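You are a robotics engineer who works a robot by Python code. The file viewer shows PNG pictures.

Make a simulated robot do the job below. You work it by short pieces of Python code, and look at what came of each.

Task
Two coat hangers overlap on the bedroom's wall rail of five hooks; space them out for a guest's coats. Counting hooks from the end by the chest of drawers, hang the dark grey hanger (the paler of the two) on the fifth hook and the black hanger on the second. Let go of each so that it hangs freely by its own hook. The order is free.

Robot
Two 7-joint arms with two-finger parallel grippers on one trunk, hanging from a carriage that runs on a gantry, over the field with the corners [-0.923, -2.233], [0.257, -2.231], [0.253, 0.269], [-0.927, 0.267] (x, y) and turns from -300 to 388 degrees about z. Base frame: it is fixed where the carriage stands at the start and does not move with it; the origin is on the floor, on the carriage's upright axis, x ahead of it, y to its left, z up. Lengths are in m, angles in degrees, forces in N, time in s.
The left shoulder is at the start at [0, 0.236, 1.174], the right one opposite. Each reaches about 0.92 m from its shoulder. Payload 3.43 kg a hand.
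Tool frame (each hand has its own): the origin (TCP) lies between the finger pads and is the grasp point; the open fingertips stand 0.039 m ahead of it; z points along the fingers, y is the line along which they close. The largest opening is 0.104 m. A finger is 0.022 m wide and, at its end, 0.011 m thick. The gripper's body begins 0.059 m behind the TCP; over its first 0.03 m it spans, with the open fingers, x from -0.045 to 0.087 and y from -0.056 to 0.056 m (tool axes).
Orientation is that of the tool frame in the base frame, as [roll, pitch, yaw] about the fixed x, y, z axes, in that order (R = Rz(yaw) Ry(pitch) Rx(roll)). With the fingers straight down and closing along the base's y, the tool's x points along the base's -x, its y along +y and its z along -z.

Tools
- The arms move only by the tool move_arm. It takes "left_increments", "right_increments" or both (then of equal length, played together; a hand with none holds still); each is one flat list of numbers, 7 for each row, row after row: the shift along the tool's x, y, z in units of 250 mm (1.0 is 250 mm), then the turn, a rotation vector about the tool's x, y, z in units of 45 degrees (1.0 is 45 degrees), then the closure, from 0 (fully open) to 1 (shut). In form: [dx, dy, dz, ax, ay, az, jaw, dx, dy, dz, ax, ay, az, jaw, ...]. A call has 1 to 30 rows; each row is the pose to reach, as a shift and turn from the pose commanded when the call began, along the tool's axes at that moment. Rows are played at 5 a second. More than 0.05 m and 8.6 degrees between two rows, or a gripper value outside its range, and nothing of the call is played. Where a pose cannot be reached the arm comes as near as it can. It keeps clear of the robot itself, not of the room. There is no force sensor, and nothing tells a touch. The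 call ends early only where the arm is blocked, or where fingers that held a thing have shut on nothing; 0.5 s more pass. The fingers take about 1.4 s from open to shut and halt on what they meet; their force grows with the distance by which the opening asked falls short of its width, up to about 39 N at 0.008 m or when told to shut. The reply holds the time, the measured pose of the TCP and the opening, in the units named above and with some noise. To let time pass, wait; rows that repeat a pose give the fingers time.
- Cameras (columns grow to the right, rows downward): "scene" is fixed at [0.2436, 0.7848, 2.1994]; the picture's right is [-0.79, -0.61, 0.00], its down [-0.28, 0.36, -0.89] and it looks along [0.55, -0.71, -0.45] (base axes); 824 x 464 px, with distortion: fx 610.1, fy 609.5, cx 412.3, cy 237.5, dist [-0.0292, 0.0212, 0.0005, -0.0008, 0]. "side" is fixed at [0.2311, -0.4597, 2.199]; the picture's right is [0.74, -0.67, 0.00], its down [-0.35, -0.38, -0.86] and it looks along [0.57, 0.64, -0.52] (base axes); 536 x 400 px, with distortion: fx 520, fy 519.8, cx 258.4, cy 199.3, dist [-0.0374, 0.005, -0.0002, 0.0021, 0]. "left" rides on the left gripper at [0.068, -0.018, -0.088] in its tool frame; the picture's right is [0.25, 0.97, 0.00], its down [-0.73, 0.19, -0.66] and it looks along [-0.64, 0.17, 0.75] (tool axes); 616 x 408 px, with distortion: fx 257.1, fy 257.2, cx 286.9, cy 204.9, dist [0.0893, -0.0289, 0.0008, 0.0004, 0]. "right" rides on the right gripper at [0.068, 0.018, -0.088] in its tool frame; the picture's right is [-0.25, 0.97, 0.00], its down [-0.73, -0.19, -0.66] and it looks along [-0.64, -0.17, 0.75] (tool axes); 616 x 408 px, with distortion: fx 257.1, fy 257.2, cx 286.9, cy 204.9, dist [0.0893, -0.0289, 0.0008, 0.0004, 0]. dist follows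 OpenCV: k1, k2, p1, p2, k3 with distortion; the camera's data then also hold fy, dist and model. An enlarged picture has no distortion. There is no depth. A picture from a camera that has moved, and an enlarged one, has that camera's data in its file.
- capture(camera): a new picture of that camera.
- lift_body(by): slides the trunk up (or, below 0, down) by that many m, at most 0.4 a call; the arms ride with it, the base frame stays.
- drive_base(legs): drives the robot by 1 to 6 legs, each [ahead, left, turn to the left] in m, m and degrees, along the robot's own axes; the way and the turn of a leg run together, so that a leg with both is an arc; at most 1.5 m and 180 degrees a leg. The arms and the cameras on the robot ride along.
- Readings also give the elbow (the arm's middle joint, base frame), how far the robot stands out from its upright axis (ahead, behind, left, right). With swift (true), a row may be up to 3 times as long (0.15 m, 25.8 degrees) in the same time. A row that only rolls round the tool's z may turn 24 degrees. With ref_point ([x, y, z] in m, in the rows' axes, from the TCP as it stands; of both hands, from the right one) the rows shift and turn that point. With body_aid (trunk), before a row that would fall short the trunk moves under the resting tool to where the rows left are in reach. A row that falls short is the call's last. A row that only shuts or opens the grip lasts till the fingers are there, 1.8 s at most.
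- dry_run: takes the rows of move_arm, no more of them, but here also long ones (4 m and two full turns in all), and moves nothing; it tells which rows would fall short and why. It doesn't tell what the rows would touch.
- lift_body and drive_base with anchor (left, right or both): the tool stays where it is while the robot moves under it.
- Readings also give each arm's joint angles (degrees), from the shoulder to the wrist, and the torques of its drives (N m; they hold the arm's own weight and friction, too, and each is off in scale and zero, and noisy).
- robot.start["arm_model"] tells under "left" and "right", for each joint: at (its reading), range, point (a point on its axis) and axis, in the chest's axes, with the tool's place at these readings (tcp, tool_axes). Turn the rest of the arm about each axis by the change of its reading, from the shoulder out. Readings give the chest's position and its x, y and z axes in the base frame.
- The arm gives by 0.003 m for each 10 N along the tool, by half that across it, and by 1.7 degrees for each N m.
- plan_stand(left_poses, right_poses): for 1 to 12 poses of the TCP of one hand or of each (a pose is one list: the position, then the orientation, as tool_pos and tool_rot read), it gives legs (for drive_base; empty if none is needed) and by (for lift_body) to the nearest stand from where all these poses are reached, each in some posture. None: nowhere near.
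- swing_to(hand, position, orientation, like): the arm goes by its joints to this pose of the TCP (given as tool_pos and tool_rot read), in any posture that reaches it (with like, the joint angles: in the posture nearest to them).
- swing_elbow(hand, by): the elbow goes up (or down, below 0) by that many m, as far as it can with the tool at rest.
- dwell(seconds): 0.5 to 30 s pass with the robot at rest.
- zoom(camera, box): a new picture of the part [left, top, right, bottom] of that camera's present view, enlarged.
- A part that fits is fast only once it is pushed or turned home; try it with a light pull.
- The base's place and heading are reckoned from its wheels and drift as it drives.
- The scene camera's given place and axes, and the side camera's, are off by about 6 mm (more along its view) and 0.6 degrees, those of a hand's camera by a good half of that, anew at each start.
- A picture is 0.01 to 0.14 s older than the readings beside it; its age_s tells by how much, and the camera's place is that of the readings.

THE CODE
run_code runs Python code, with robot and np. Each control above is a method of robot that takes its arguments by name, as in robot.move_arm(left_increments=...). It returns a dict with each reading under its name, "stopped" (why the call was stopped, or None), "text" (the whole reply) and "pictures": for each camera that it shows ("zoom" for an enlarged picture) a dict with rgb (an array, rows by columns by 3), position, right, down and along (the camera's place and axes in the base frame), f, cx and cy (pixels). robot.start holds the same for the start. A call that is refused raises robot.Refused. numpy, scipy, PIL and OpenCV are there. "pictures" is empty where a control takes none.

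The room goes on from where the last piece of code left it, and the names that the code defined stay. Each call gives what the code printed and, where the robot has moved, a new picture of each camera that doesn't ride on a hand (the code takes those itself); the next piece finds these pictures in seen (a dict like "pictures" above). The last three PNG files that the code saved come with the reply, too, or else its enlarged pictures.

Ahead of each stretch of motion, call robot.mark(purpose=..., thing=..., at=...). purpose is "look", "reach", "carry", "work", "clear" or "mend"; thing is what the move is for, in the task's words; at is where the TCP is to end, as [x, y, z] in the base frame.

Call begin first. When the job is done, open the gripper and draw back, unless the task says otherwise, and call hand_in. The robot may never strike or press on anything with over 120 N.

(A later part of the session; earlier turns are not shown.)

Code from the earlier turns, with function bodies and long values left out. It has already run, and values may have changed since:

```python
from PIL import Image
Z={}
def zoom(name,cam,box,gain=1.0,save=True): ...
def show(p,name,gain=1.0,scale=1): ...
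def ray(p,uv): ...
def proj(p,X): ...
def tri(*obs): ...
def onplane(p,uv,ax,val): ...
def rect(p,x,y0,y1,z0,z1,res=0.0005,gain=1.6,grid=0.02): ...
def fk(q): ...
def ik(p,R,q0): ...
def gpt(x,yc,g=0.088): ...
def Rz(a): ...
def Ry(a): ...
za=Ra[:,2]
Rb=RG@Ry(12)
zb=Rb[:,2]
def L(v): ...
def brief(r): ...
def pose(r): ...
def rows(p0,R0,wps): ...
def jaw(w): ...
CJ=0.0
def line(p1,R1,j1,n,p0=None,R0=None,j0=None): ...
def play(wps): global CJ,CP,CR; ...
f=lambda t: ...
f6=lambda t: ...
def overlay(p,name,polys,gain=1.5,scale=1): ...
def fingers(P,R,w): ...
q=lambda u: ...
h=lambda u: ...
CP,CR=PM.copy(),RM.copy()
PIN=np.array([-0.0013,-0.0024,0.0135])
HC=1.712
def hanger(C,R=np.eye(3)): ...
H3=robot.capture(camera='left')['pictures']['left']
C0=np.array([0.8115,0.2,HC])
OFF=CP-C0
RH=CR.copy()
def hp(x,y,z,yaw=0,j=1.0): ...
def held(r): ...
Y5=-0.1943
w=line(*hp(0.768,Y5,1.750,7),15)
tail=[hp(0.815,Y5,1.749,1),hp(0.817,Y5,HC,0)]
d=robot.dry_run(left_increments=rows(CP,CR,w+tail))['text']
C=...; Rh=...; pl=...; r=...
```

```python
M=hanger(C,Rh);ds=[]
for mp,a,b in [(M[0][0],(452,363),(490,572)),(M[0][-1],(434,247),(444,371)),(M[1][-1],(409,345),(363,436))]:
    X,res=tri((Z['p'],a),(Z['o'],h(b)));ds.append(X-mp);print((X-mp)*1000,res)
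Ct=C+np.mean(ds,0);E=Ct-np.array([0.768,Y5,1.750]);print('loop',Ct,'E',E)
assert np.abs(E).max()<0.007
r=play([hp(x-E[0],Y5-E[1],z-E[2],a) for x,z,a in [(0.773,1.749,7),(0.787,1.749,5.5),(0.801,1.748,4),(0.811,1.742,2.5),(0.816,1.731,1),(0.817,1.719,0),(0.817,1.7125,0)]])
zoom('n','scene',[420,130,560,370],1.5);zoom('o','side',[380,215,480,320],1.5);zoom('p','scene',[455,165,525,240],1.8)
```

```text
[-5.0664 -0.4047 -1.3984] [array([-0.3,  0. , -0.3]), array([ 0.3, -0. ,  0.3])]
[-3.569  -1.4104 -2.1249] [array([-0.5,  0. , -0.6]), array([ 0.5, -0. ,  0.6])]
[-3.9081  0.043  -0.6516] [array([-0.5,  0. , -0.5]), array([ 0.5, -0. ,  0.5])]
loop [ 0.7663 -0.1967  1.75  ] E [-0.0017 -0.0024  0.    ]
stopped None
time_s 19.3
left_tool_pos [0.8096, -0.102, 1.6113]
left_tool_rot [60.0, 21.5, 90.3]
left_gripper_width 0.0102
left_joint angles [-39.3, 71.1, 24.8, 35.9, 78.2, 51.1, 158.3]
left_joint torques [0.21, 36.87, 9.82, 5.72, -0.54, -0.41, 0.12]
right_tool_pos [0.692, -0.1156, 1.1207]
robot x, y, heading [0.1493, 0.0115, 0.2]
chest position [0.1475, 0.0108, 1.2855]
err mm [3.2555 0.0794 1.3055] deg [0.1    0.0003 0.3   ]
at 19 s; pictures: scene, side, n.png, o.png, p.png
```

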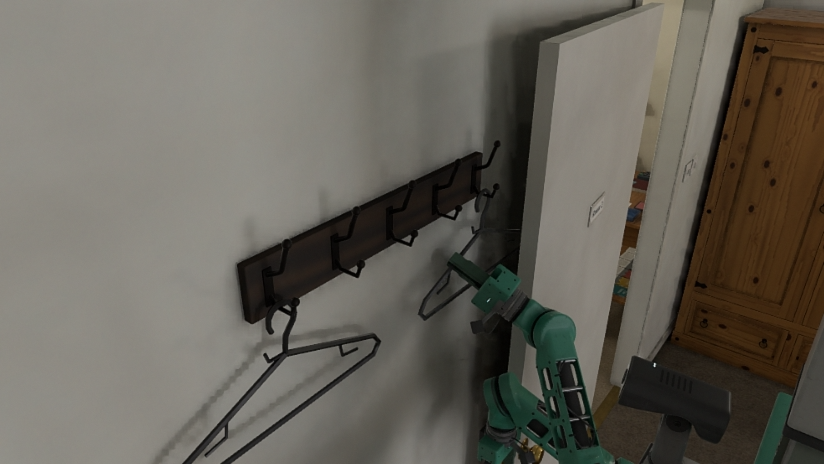

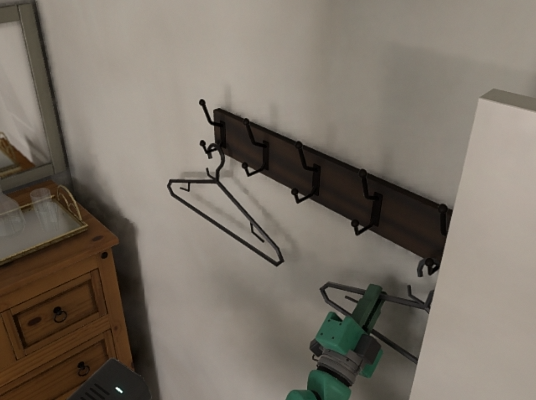

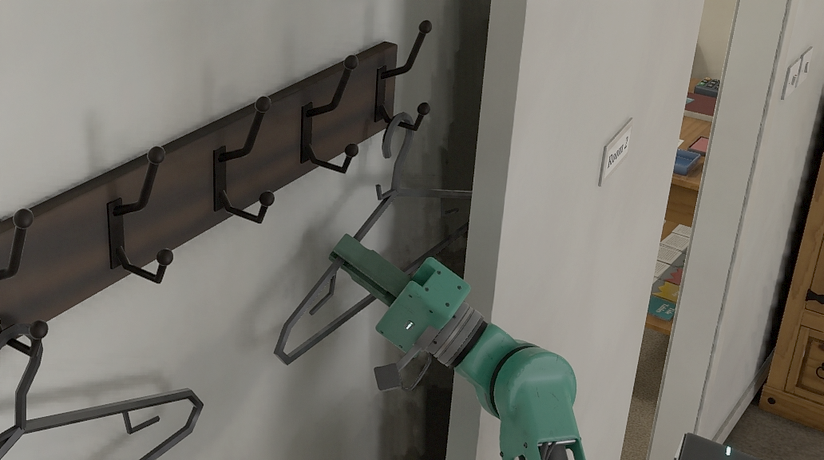

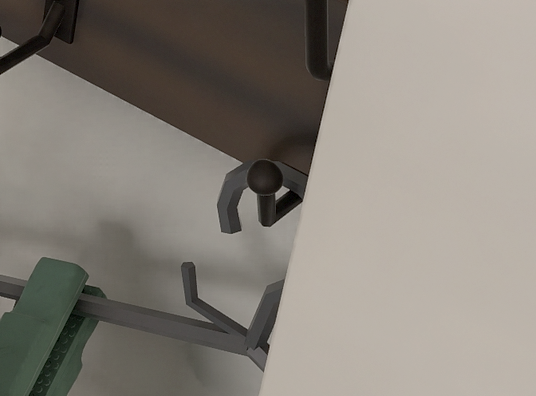

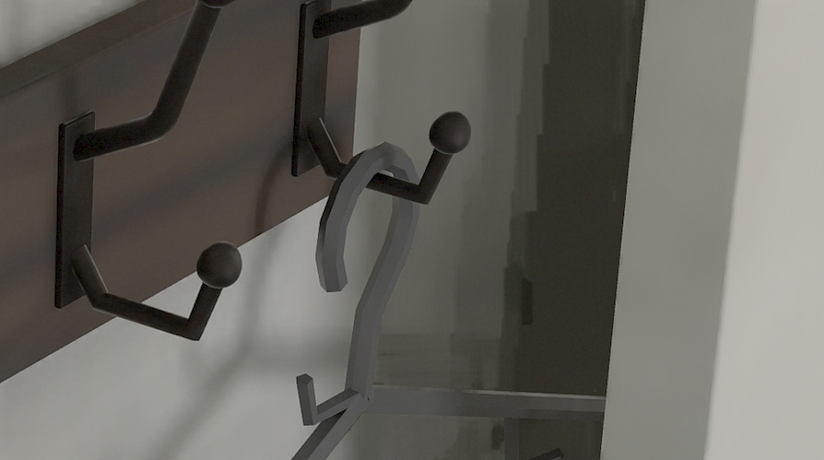

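```python
back=CP-0.045*za
robot.mark(purpose='clear',thing='dark grey hanger',at=L(back))
j=jaw(0.026)
r=play([(CP,CR,j)]+[(CP-d*za,CR,j) for d in(0.008,0.025,0.045)])
zoom('p','scene',[400,150,540,330],1.6)
if not r['stopped']:
    Gb=gpt(0.8262,0.3318,0.075)-Rb@PIN
    robot.mark(purpose='reach',thing='black hanger',at=L(Gb))
    r=play(line(Gb-0.05*zb,Rb,j,17))
    zoom('n','scene',[200,290,360,430],save=False);zoom('o','side',[150,135,260,235],save=False)
    def fingers(P,R,w):
        o=[]
        for sg in(1,-1):
            a,b=sg*(w/2+.001),sg*(w/2+0.011);t=0.0273
            o.append([P+R@(v+[PIN[0],PIN[1],0]) for v in np.array([[.011,a,-.04],[.011,a,t],[.011,b,t],[-.011,b,t],[-.011,a,t],[.011,a,t],[-.011,a,t],[-.011,a,-.04]])])
        return o
    pl=[(P,(0,255,255)) for P in hanger(np.array([0.826,0.3318,HC]))]+[(F,(255,0,0)) for F in fingers(CP,CR,r['left_gripper_width'])]
    overlay(Z['n'],'n',pl);overlay(Z['o'],'o',pl,scale=1.5)
```

```text
stopped None
time_s 21.3
left_tool_pos [0.7692, -0.1115, 1.5899]
left_tool_rot [59.9, 21.5, 90.3]
left_gripper_width 0.0268
left_joint angles [-42.3, 60.0, 31.4, 44.4, 79.2, 53.9, 152.1]
left_joint torques [0.64, 35.19, 9.23, 5.3, -0.58, -0.42, 0.17]
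right_tool_pos [0.6918, -0.1156, 1.1198]
robot x, y, heading [0.1493, 0.0115, 0.2]
chest position [0.1476, 0.0108, 1.2856]
err mm [ 1.8266 -1.1378  0.8254] deg [ 0.1002 -0.0927  0.3367]
stopped None
time_s 25.1
left_tool_pos [0.7707, 0.3835, 1.5994]
left_tool_rot [64.6, 27.1, 101.8]
left_gripper_width 0.0268
left_joint angles [7.2, 32.2, 59.7, 62.0, 143.8, 50.0, 117.2]
left_joint torques [0.01, 27.64, 8.22, 4.07, -0.14, -0.65, 0.18]
right_tool_pos [0.6917, -0.1156, 1.1197]
robot x, y, heading [0.1493, 0.0115, 0.2]
chest position [0.1478, 0.0104, 1.2897]
err mm [-0.275  -1.4899  1.771 ] deg [ 0.1188 -0.1948  0.2327]
at 25 s; pictures: scene, side, p.png, n.png, o.png
```

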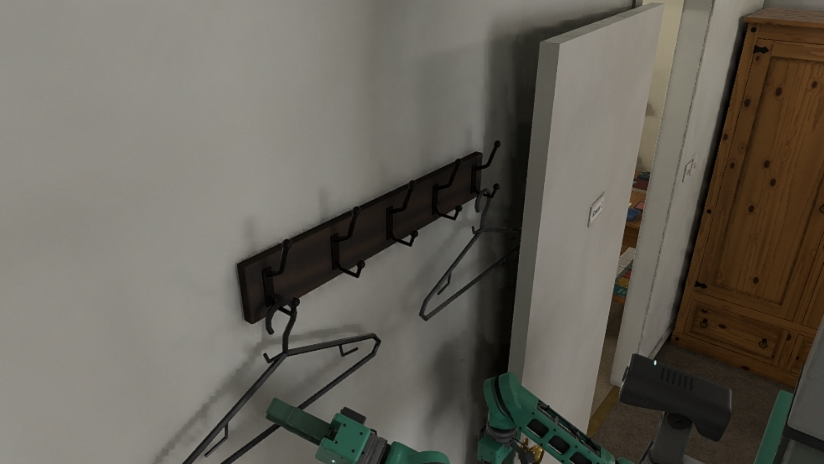

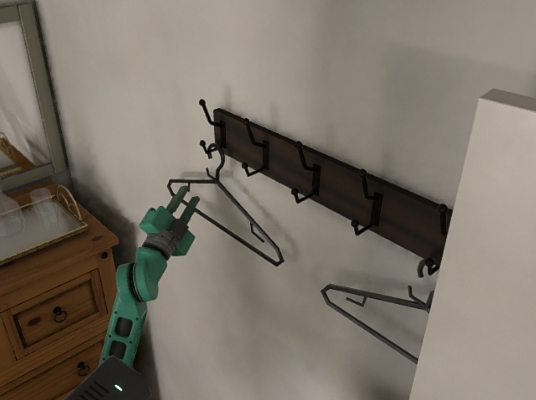

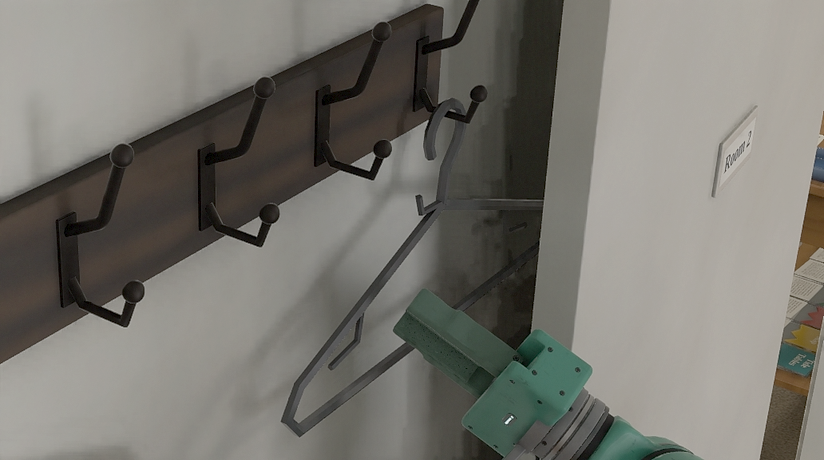

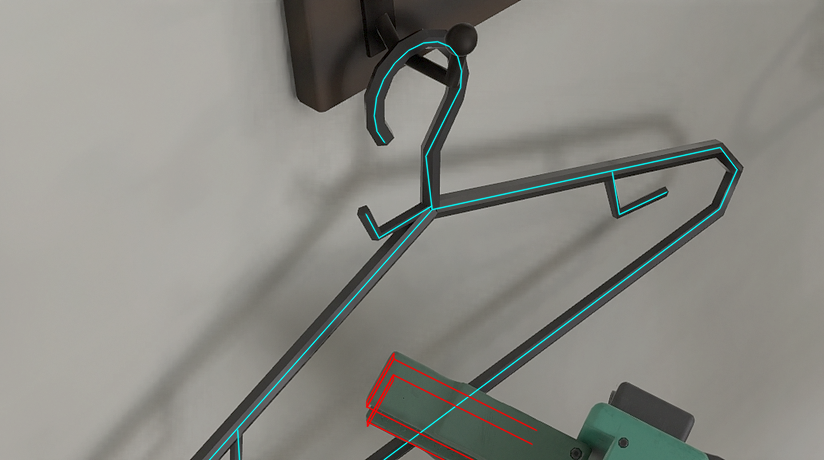

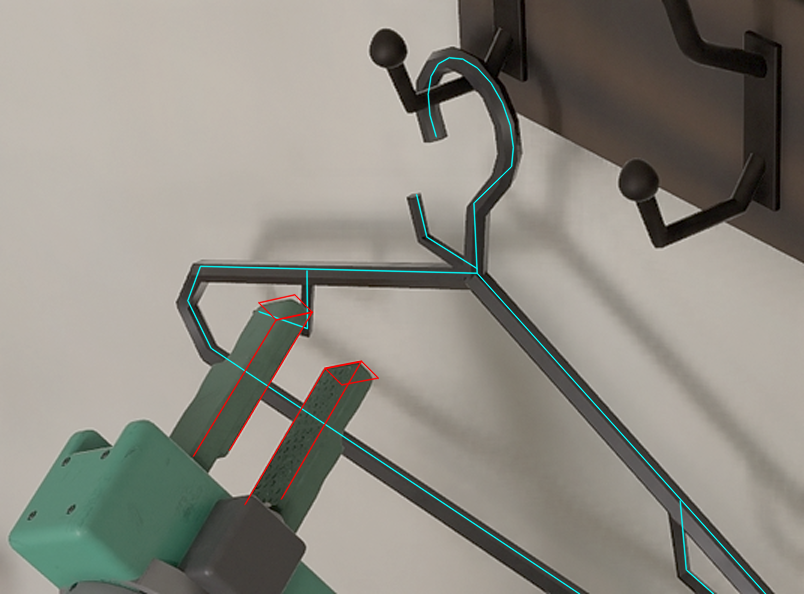

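```python
Gb=Gb+[0,0,-0.0007]
robot.mark(purpose='reach',thing='black hanger',at=L(Gb))
w=line(Gb,Rb,CJ,4);w.append((w[-1][0],w[-1][1],1.0))
r=play(w)
zoom('n','scene',[200,290,360,430],save=False);zoom('o','side',[150,135,290,275],save=False)
pl=[(P,(0,255,255)) for P in hanger(np.array([0.826,0.3318,HC]))]
overlay(Z['n'],'n',pl);overlay(Z['o'],'o',pl,scale=1.5)
```

```text
stopped None
time_s 27.3
left_tool_pos [0.8139, 0.4034, 1.6172]
left_tool_rot [64.6, 27.1, 101.9]
left_gripper_width 0.01
left_joint angles [8.8, 43.6, 53.5, 52.4, 145.4, 44.9, 120.2]
left_joint torques [0.71, 30.36, 8.66, 4.49, -0.1, -0.65, 0.13]
right_tool_pos [0.6916, -0.1156, 1.1196]
robot x, y, heading [0.1493, 0.0115, 0.2]
chest position [0.1477, 0.0104, 1.2897]
err mm [ 0.5699 -0.2574  1.3614] deg [ 0.119  -0.1947  0.3327]
at 27 s; pictures: scene, side, n.png, o.png
```

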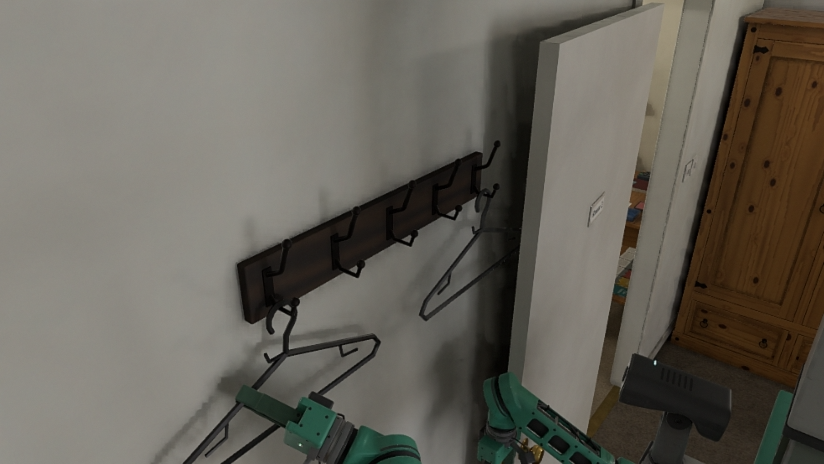

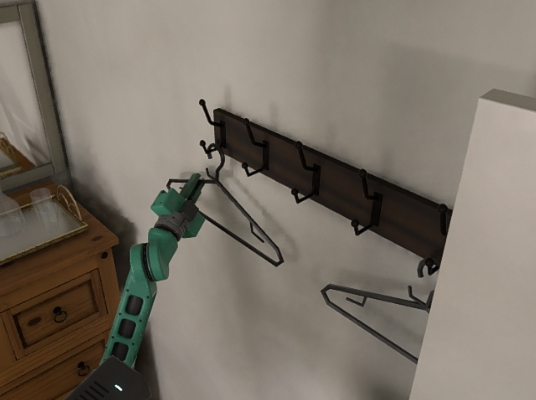

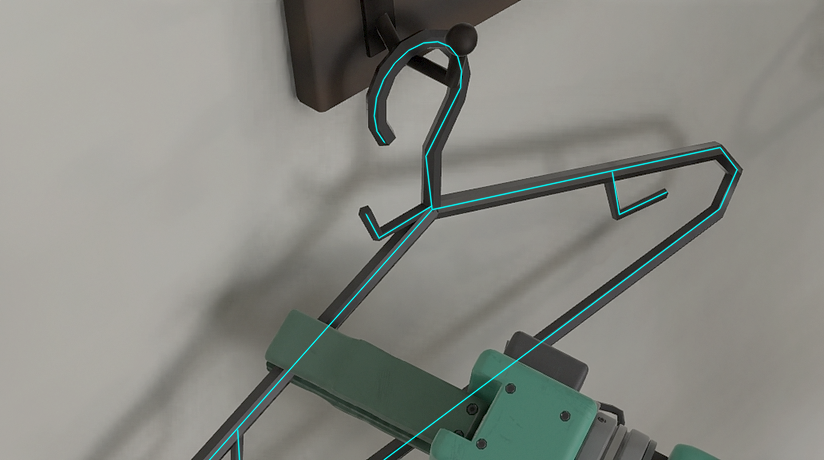

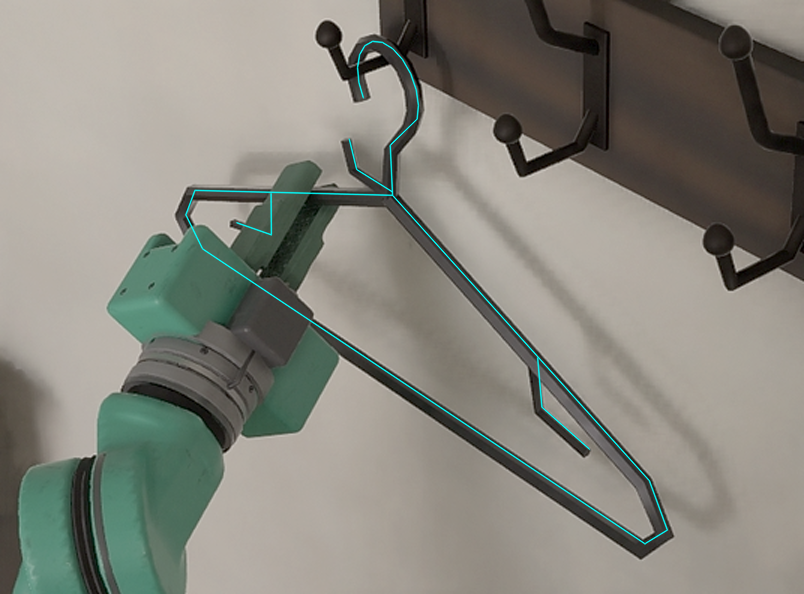

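```python
zoom('p','scene',[405,265,465,330],1.5);zoom('q','side',[305,265,385,325],1.5)
zoom('n','scene',[455,165,525,240],1.8);zoom('o','side',[380,215,480,320],save=False)
for k in 'pq': print(proj(Z[k],np.array(hanger(np.array([0.817,Y5,HC]))[0][1:4])))
im=np.hstack([Z['q']['rgb'],Z['o']['rgb']]);Image.fromarray((255*(im/255.)**(1/1.5)).astype(np.uint8)).save('q.png')
```

```text
[[354.7983 257.5546]
 [324.9545 348.2136]
 [357.6295 376.0422]]
[[159.7613 130.4244]
 [119.8627 167.6719]
 [155.5044 239.4783]]
at 27 s; pictures: p.png, n.png, q.png
```

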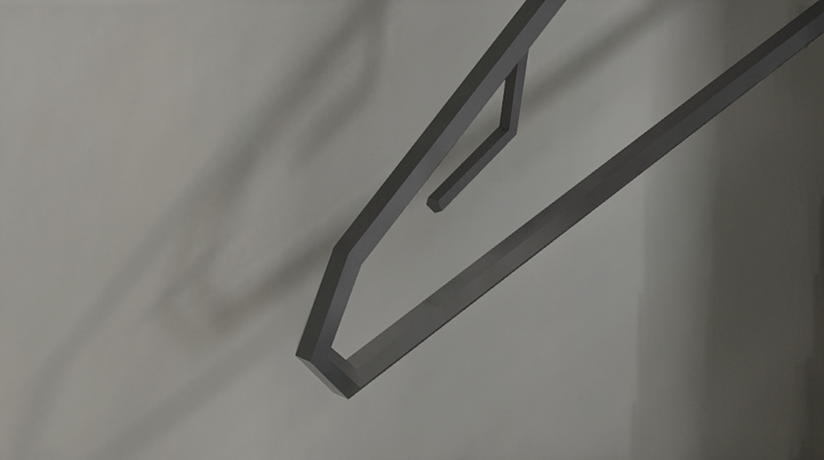

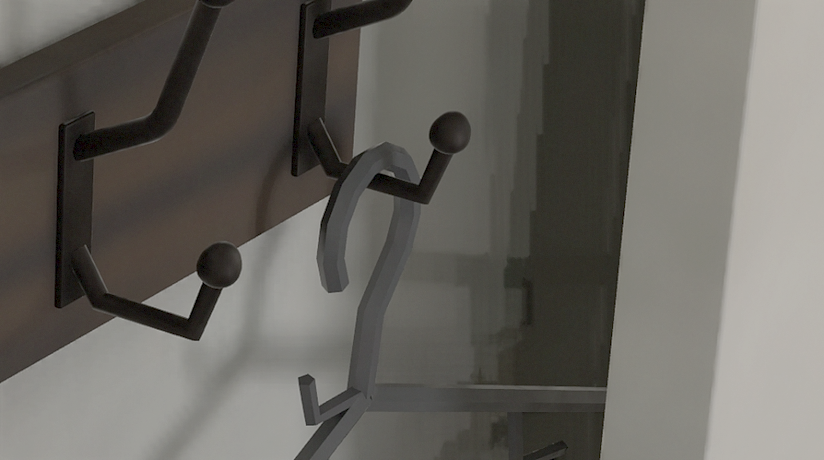

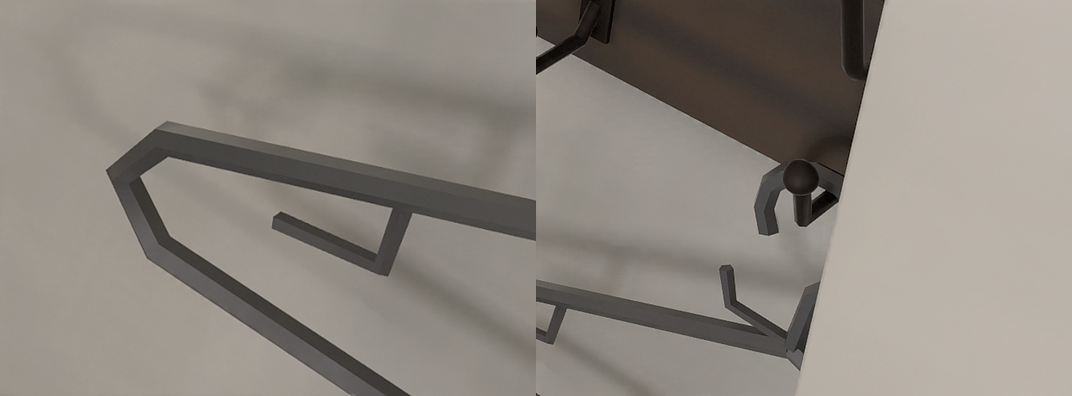

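```python
for n,a,b in [('top',(348,255),(166,139)),('corner',(314,351),(123,175)),('bot',(349,378),(156,247)),('uhtip',(434,205),(277,220))]: print(n,*tri((Z['p'],a),(Z['q'],b)))
print('acc',tri((Z['n'],(307,380)),(Z['o'],(726-536,268)))[0],'end',tri((Z['n'],(337,286)),(Z['o'],(768-536,232)))[0])
C0=np.array([0.8248,0.3318,HC]);OFF=CP-C0;RH=CR.copy();Y2=0.1997
robot.mark(purpose='carry',thing='black hanger',at=L(hp(0.807,Y2,HC)[0]))
r=play([hp(*v) for v in [(0.8235,.3318,1.717),(0.818,.3318,1.732),(0.808,.3318,1.745),(0.793,.3318,1.749),(0.777,.330,1.749),(0.766,.317,1.749),(0.761,.290,1.749),(0.760,.256,1.749),(0.761,.225,1.749),(0.764,.206,1.749),(0.769,Y2,1.749)]])
Cc=np.array([0.769,Y2,1.749])
zoom('n','scene',[330,240,420,325],save=False);zoom('o','side',[200,145,280,210],save=False);zoom('m','scene',[400,270,480,335],save=False);zoom('l','side',[280,250,360,310],save=False)
pl=[(P,(0,255,255)) for P in hanger(Cc)]
overlay(Z['n'],'n',pl);overlay(Z['o'],'o',pl);overlay(Z['m'],'m',pl);overlay(Z['l'],'l',pl)
def side_by(a,b,name):
    A,B=Image.open(a+'.png'),Image.open(b+'.png');im=Image.new('RGB',(A.width+B.width,max(A.height,B.height)));im.paste(A,(0,0));im.paste(B,(A.width,0));im.save(name+'.png')
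side_by('n','o','no');side_by('m','l','ml')
```

```text
top [ 0.8193 -0.0037  1.5719] [array([-1. ,  0. , -0.9]), array([ 1. , -0. ,  0.9])]
corner [0.8197 0.0108 1.5489] [array([-0.9,  0. , -0.8]), array([ 0.9, -0. ,  0.8])]
bot [ 0.8188 -0.0041  1.5324] [array([-1. ,  0. , -0.9]), array([ 1. , -0. ,  0.9])]
uhtip [ 0.8197 -0.0436  1.5681] [array([-0.8,  0. , -0.7]), array([ 0.8, -0. ,  0.7])]
acc [ 0.8187 -0.1583  1.6692] end [ 0.8182 -0.1732  1.6977]
stopped None
time_s 30.0
left_tool_pos [0.7578, 0.2716, 1.653]
left_tool_rot [64.7, 27.0, 102.1]
left_gripper_width 0.01
left_joint angles [-7.5, 41.7, 58.6, 58.0, 125.3, 58.2, 118.5]
left_joint torques [1.04, 27.61, 7.7, 3.75, -0.06, -0.79, 0.2]
right_tool_pos [0.6916, -0.1156, 1.1196]
robot x, y, heading [0.1493, 0.0115, 0.2]
chest position [0.1477, 0.0104, 1.2897]
err mm [0.2699 0.0426 0.1614] deg [ 0.1988 -0.0868  0.487 ]
at 30 s; pictures: scene, side, l.png, no.png, ml.png
```

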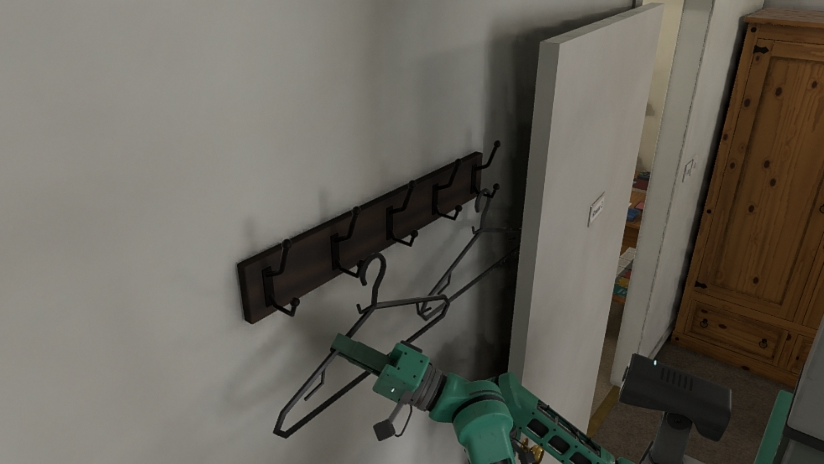

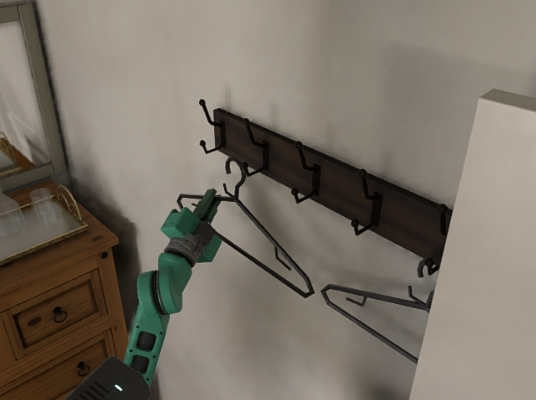

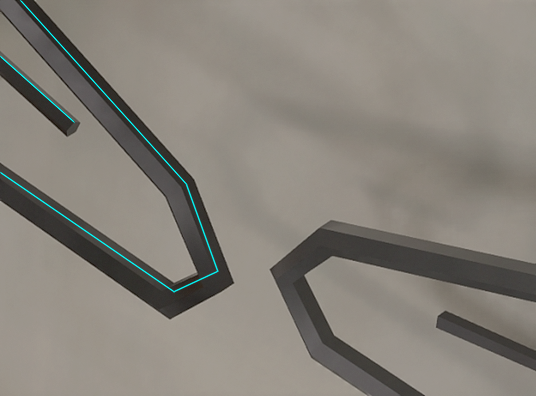

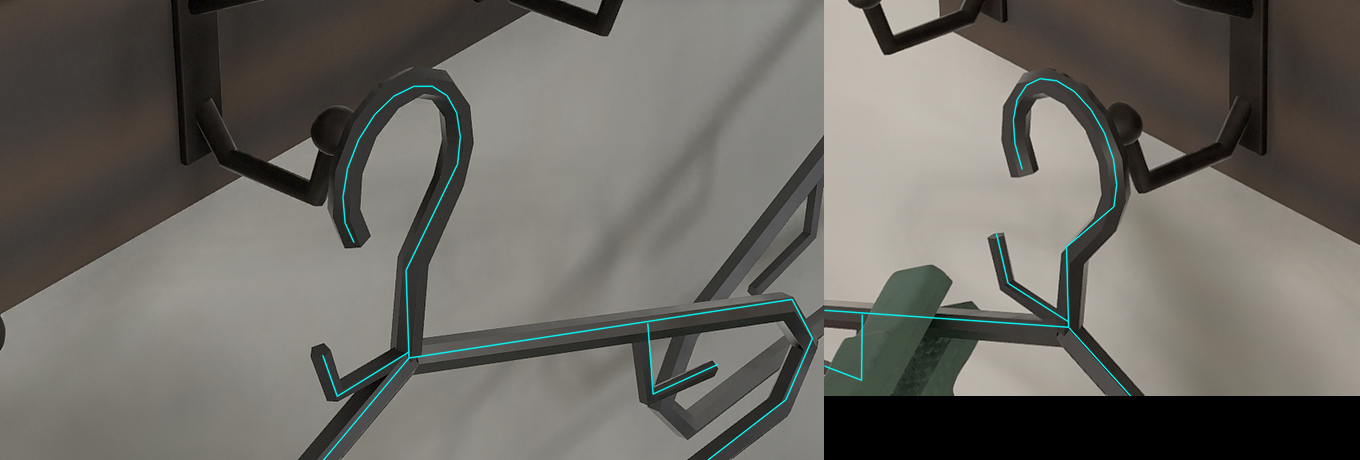

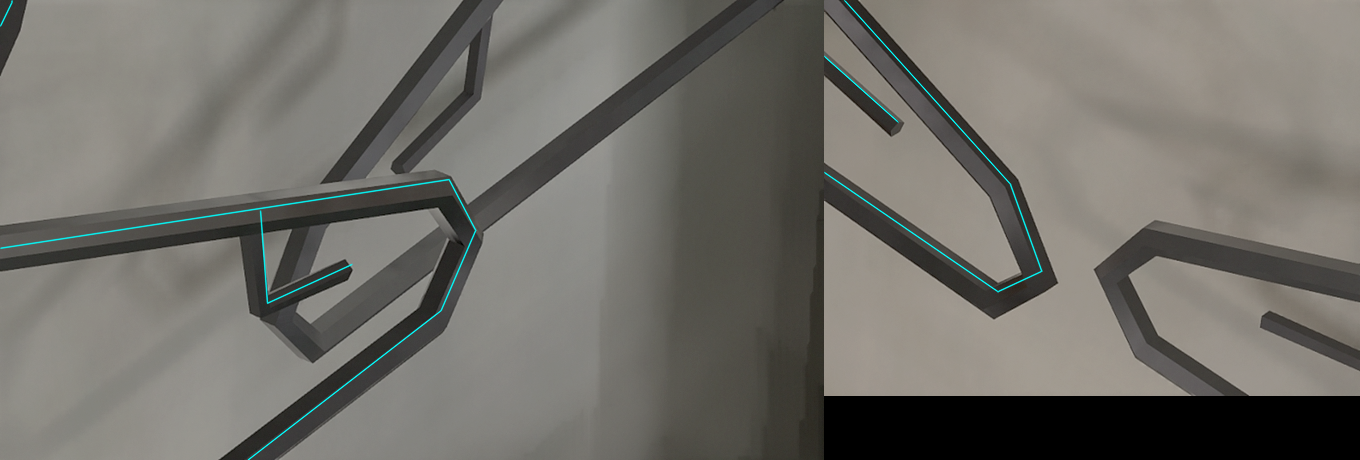

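```python
r=play([hp(x,Y2,z,a) for x,z,a in [(0.776,1.749,-0.5),(0.790,1.749,-1.2),(0.803,1.746,-1.8),(0.809,1.737,-2),(0.8095,1.725,-2),(0.8082,1.716,-1.7),(0.8075,1.712,-1.5)]])
Cc=np.array([0.8075,Y2,1.712])
def look2():
    zoom('n','scene',[320,245,400,325],save=False);zoom('o','side',[215,150,285,215],save=False);zoom('m','scene',[395,280,465,340],save=False);zoom('l','side',[290,260,360,315],save=False)
    for k in 'noml': overlay(Z[k],k,[])
    side_by('n','o','no');side_by('m','l','ml')
look2()
```

```text
stopped None
time_s 31.9
left_tool_pos [0.7989, 0.2715, 1.6166]
left_tool_rot [64.7, 27.2, 100.2]
left_gripper_width 0.01
left_joint angles [-6.3, 40.0, 56.2, 55.6, 126.8, 51.4, 125.1]
left_joint torques [0.74, 28.07, 7.47, 3.67, -0.25, -0.52, 0.08]
right_tool_pos [0.6918, -0.1156, 1.1198]
robot x, y, heading [0.1493, 0.0115, 0.2]
chest position [0.1478, 0.0104, 1.2894]
err mm [ 0.985  -0.3331  0.7614] deg [-0.0007 -0.128   0.0872]
at 32 s; pictures: scene, side, l.png, no.png, ml.png
```

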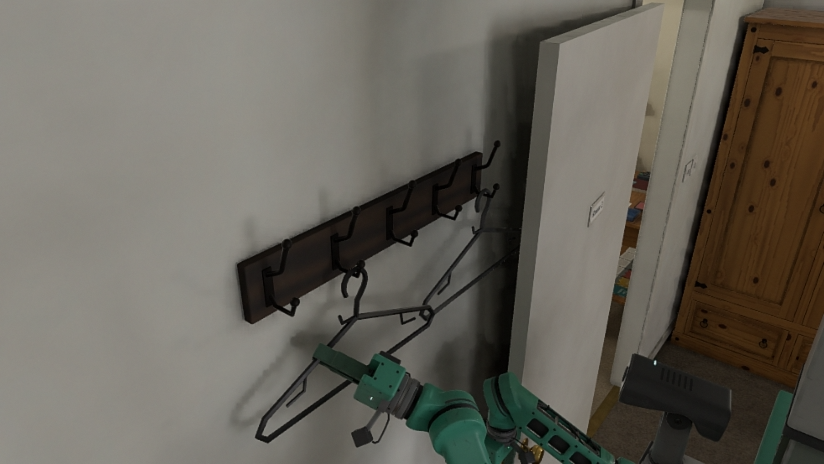

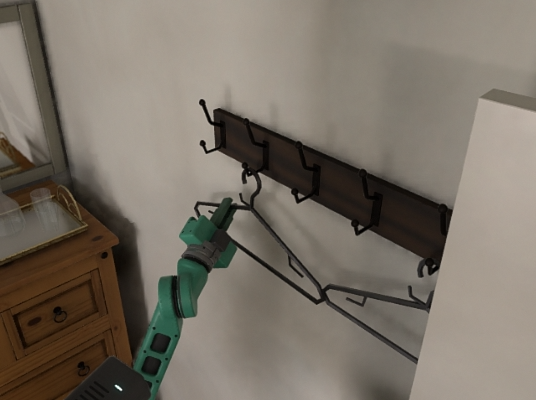

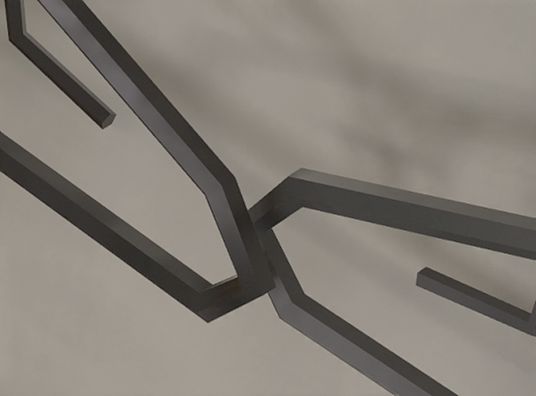

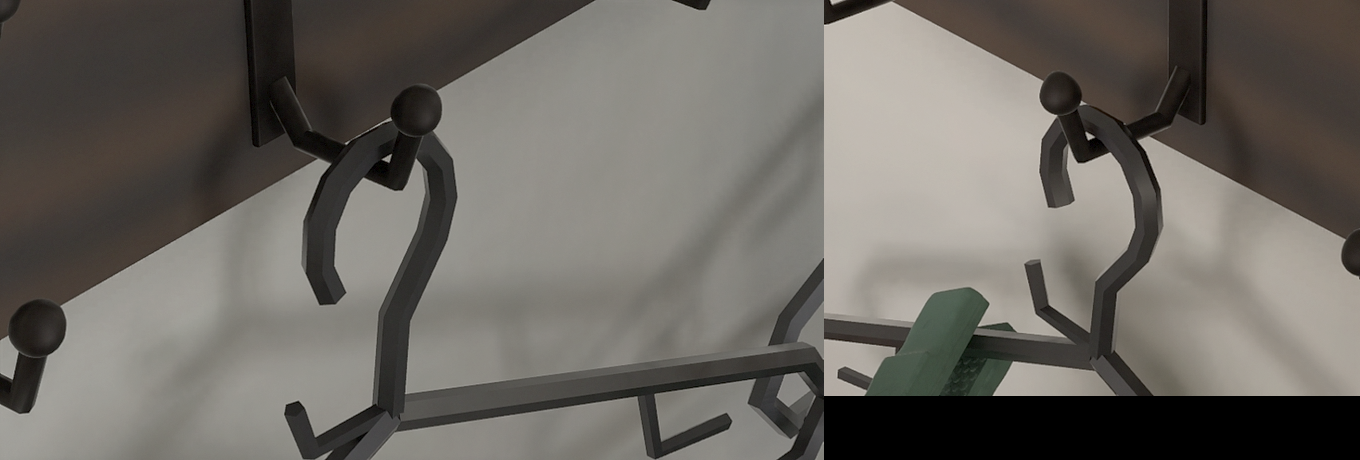

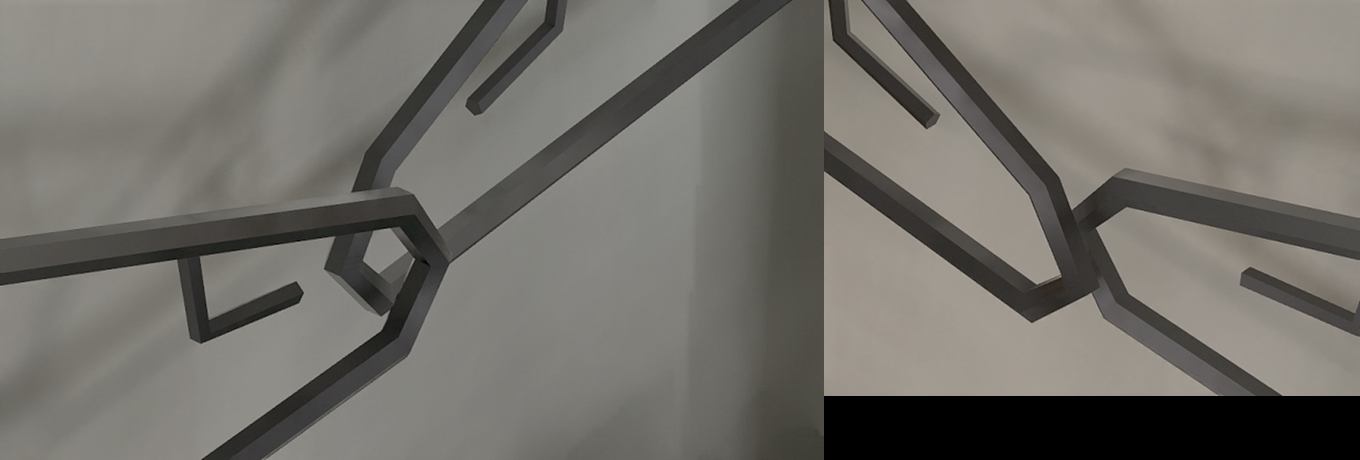

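```python
zc=CR[:,2];end=CP-0.14*zc
robot.mark(purpose='clear',thing='black hanger',at=L(end))
j=jaw(0.026)
r=play([(CP,CR,j)]+[(CP-d*zc,CR,jj) for d,jj in((0.008,j),(0.025,j),(0.05,0.6),(0.078,0.45),(0.105,0.3),(0.125,0.15),(0.136,0.0),(0.14,0.0))])
look2()
zoom('all','scene',[225,130,560,460],1.4)
```

```text
stopped None
time_s 34.6
left_tool_pos [0.6786, 0.222, 1.563]
left_tool_rot [64.8, 27.1, 100.2]
left_gripper_width 0.1043
left_joint angles [-16.1, 13.0, 66.0, 81.6, 117.3, 62.3, 117.6]
left_joint torques [-0.05, 22.3, 7.56, 2.98, -0.21, -0.64, 0.14]
right_tool_pos [0.6916, -0.1156, 1.1196]
robot x, y, heading [0.1493, 0.0115, 0.2]
chest position [0.1477, 0.0104, 1.2894]
err mm [ 0.6067 -0.6862  0.1083] deg [ 0.082  -0.0227  0.0415]
at 35 s; pictures: scene, side, no.png, ml.png, all.png
```

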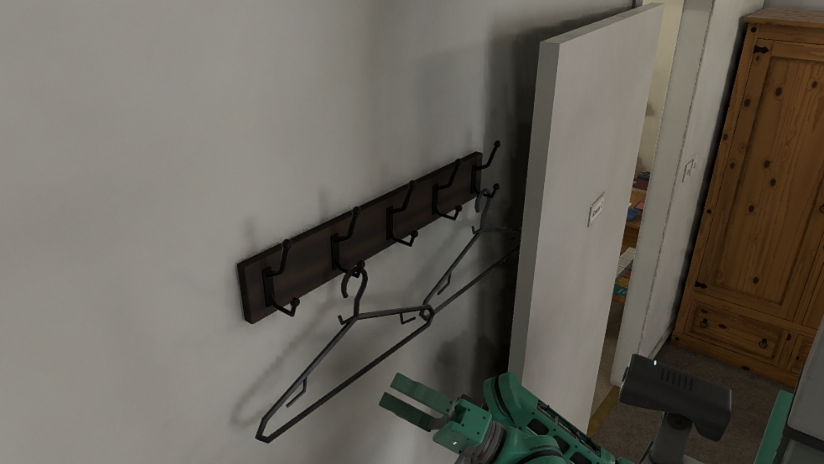

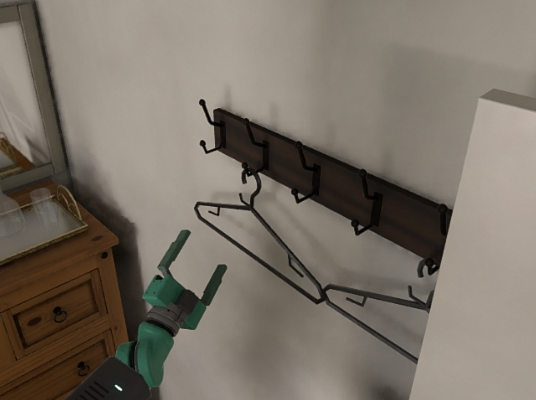

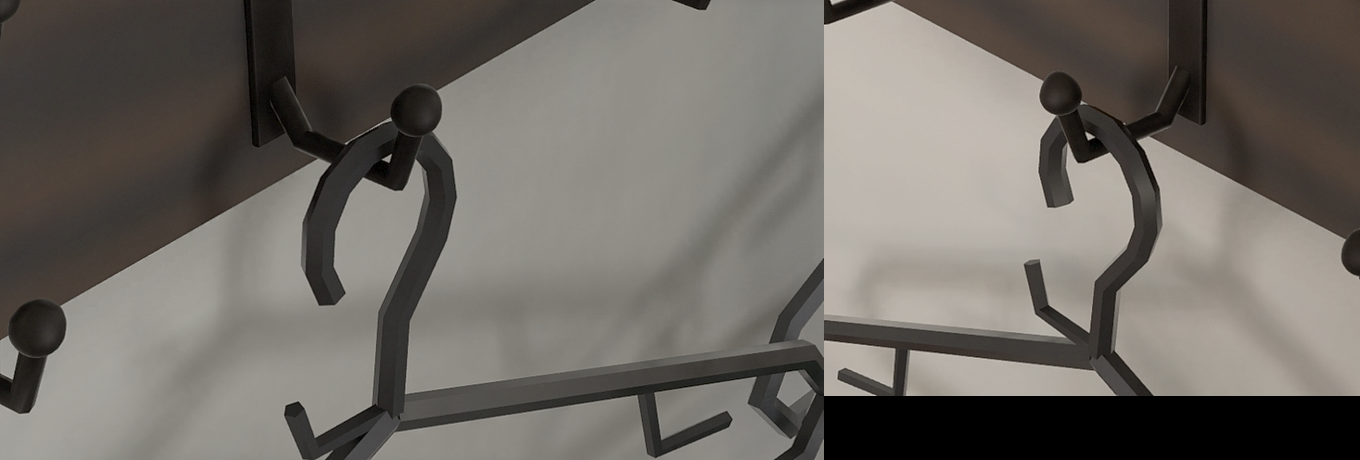

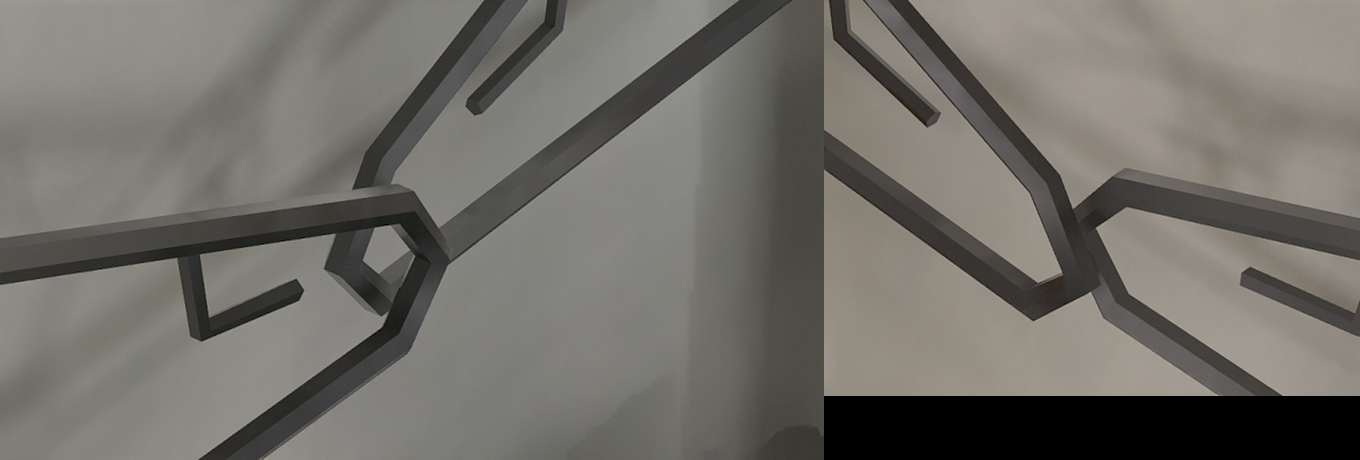

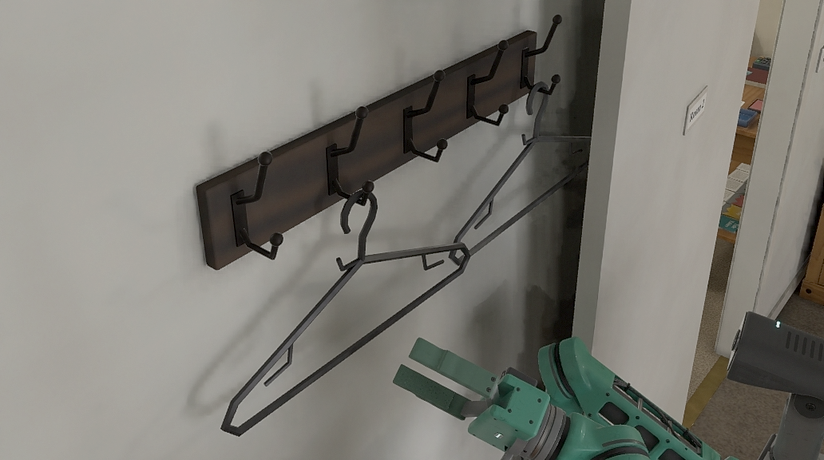

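```python
for n,a,b in [('black top',(408,199),(221,183)),('black corner',(441,253),(256,281)),('black uh',(297,289),(109,119)),('grey top',(376,157),(301,187)),('grey uh',(474,105),(422,277))]: print(n,*tri((Z['m'],a),(Z['l'],b)))
```

```text
black top [0.8024 0.0088 1.5746] [array([-0.6,  0. , -0.5]), array([ 0.6, -0. ,  0.5])]
black corner [ 0.8022 -0.0054  1.5514] [array([-0.7,  0. , -0.6]), array([ 0.7, -0. ,  0.6])]
black uh [0.8047 0.0498 1.5693] [array([-0.8,  0. , -0.7]), array([ 0.8, -0. ,  0.7])]
grey top [ 0.8203 -0.0036  1.5722] [array([-1.5,  0. , -1.4]), array([ 1.5, -0. ,  1.4])]
grey uh [ 0.8196 -0.0438  1.5683] [array([-1. ,  0. , -0.9]), array([ 1. , -0. ,  0.9])]
at 35 s; pictures: none, as the robot has not moved
```

Request:
hand_in()

```text
Handed in.
```

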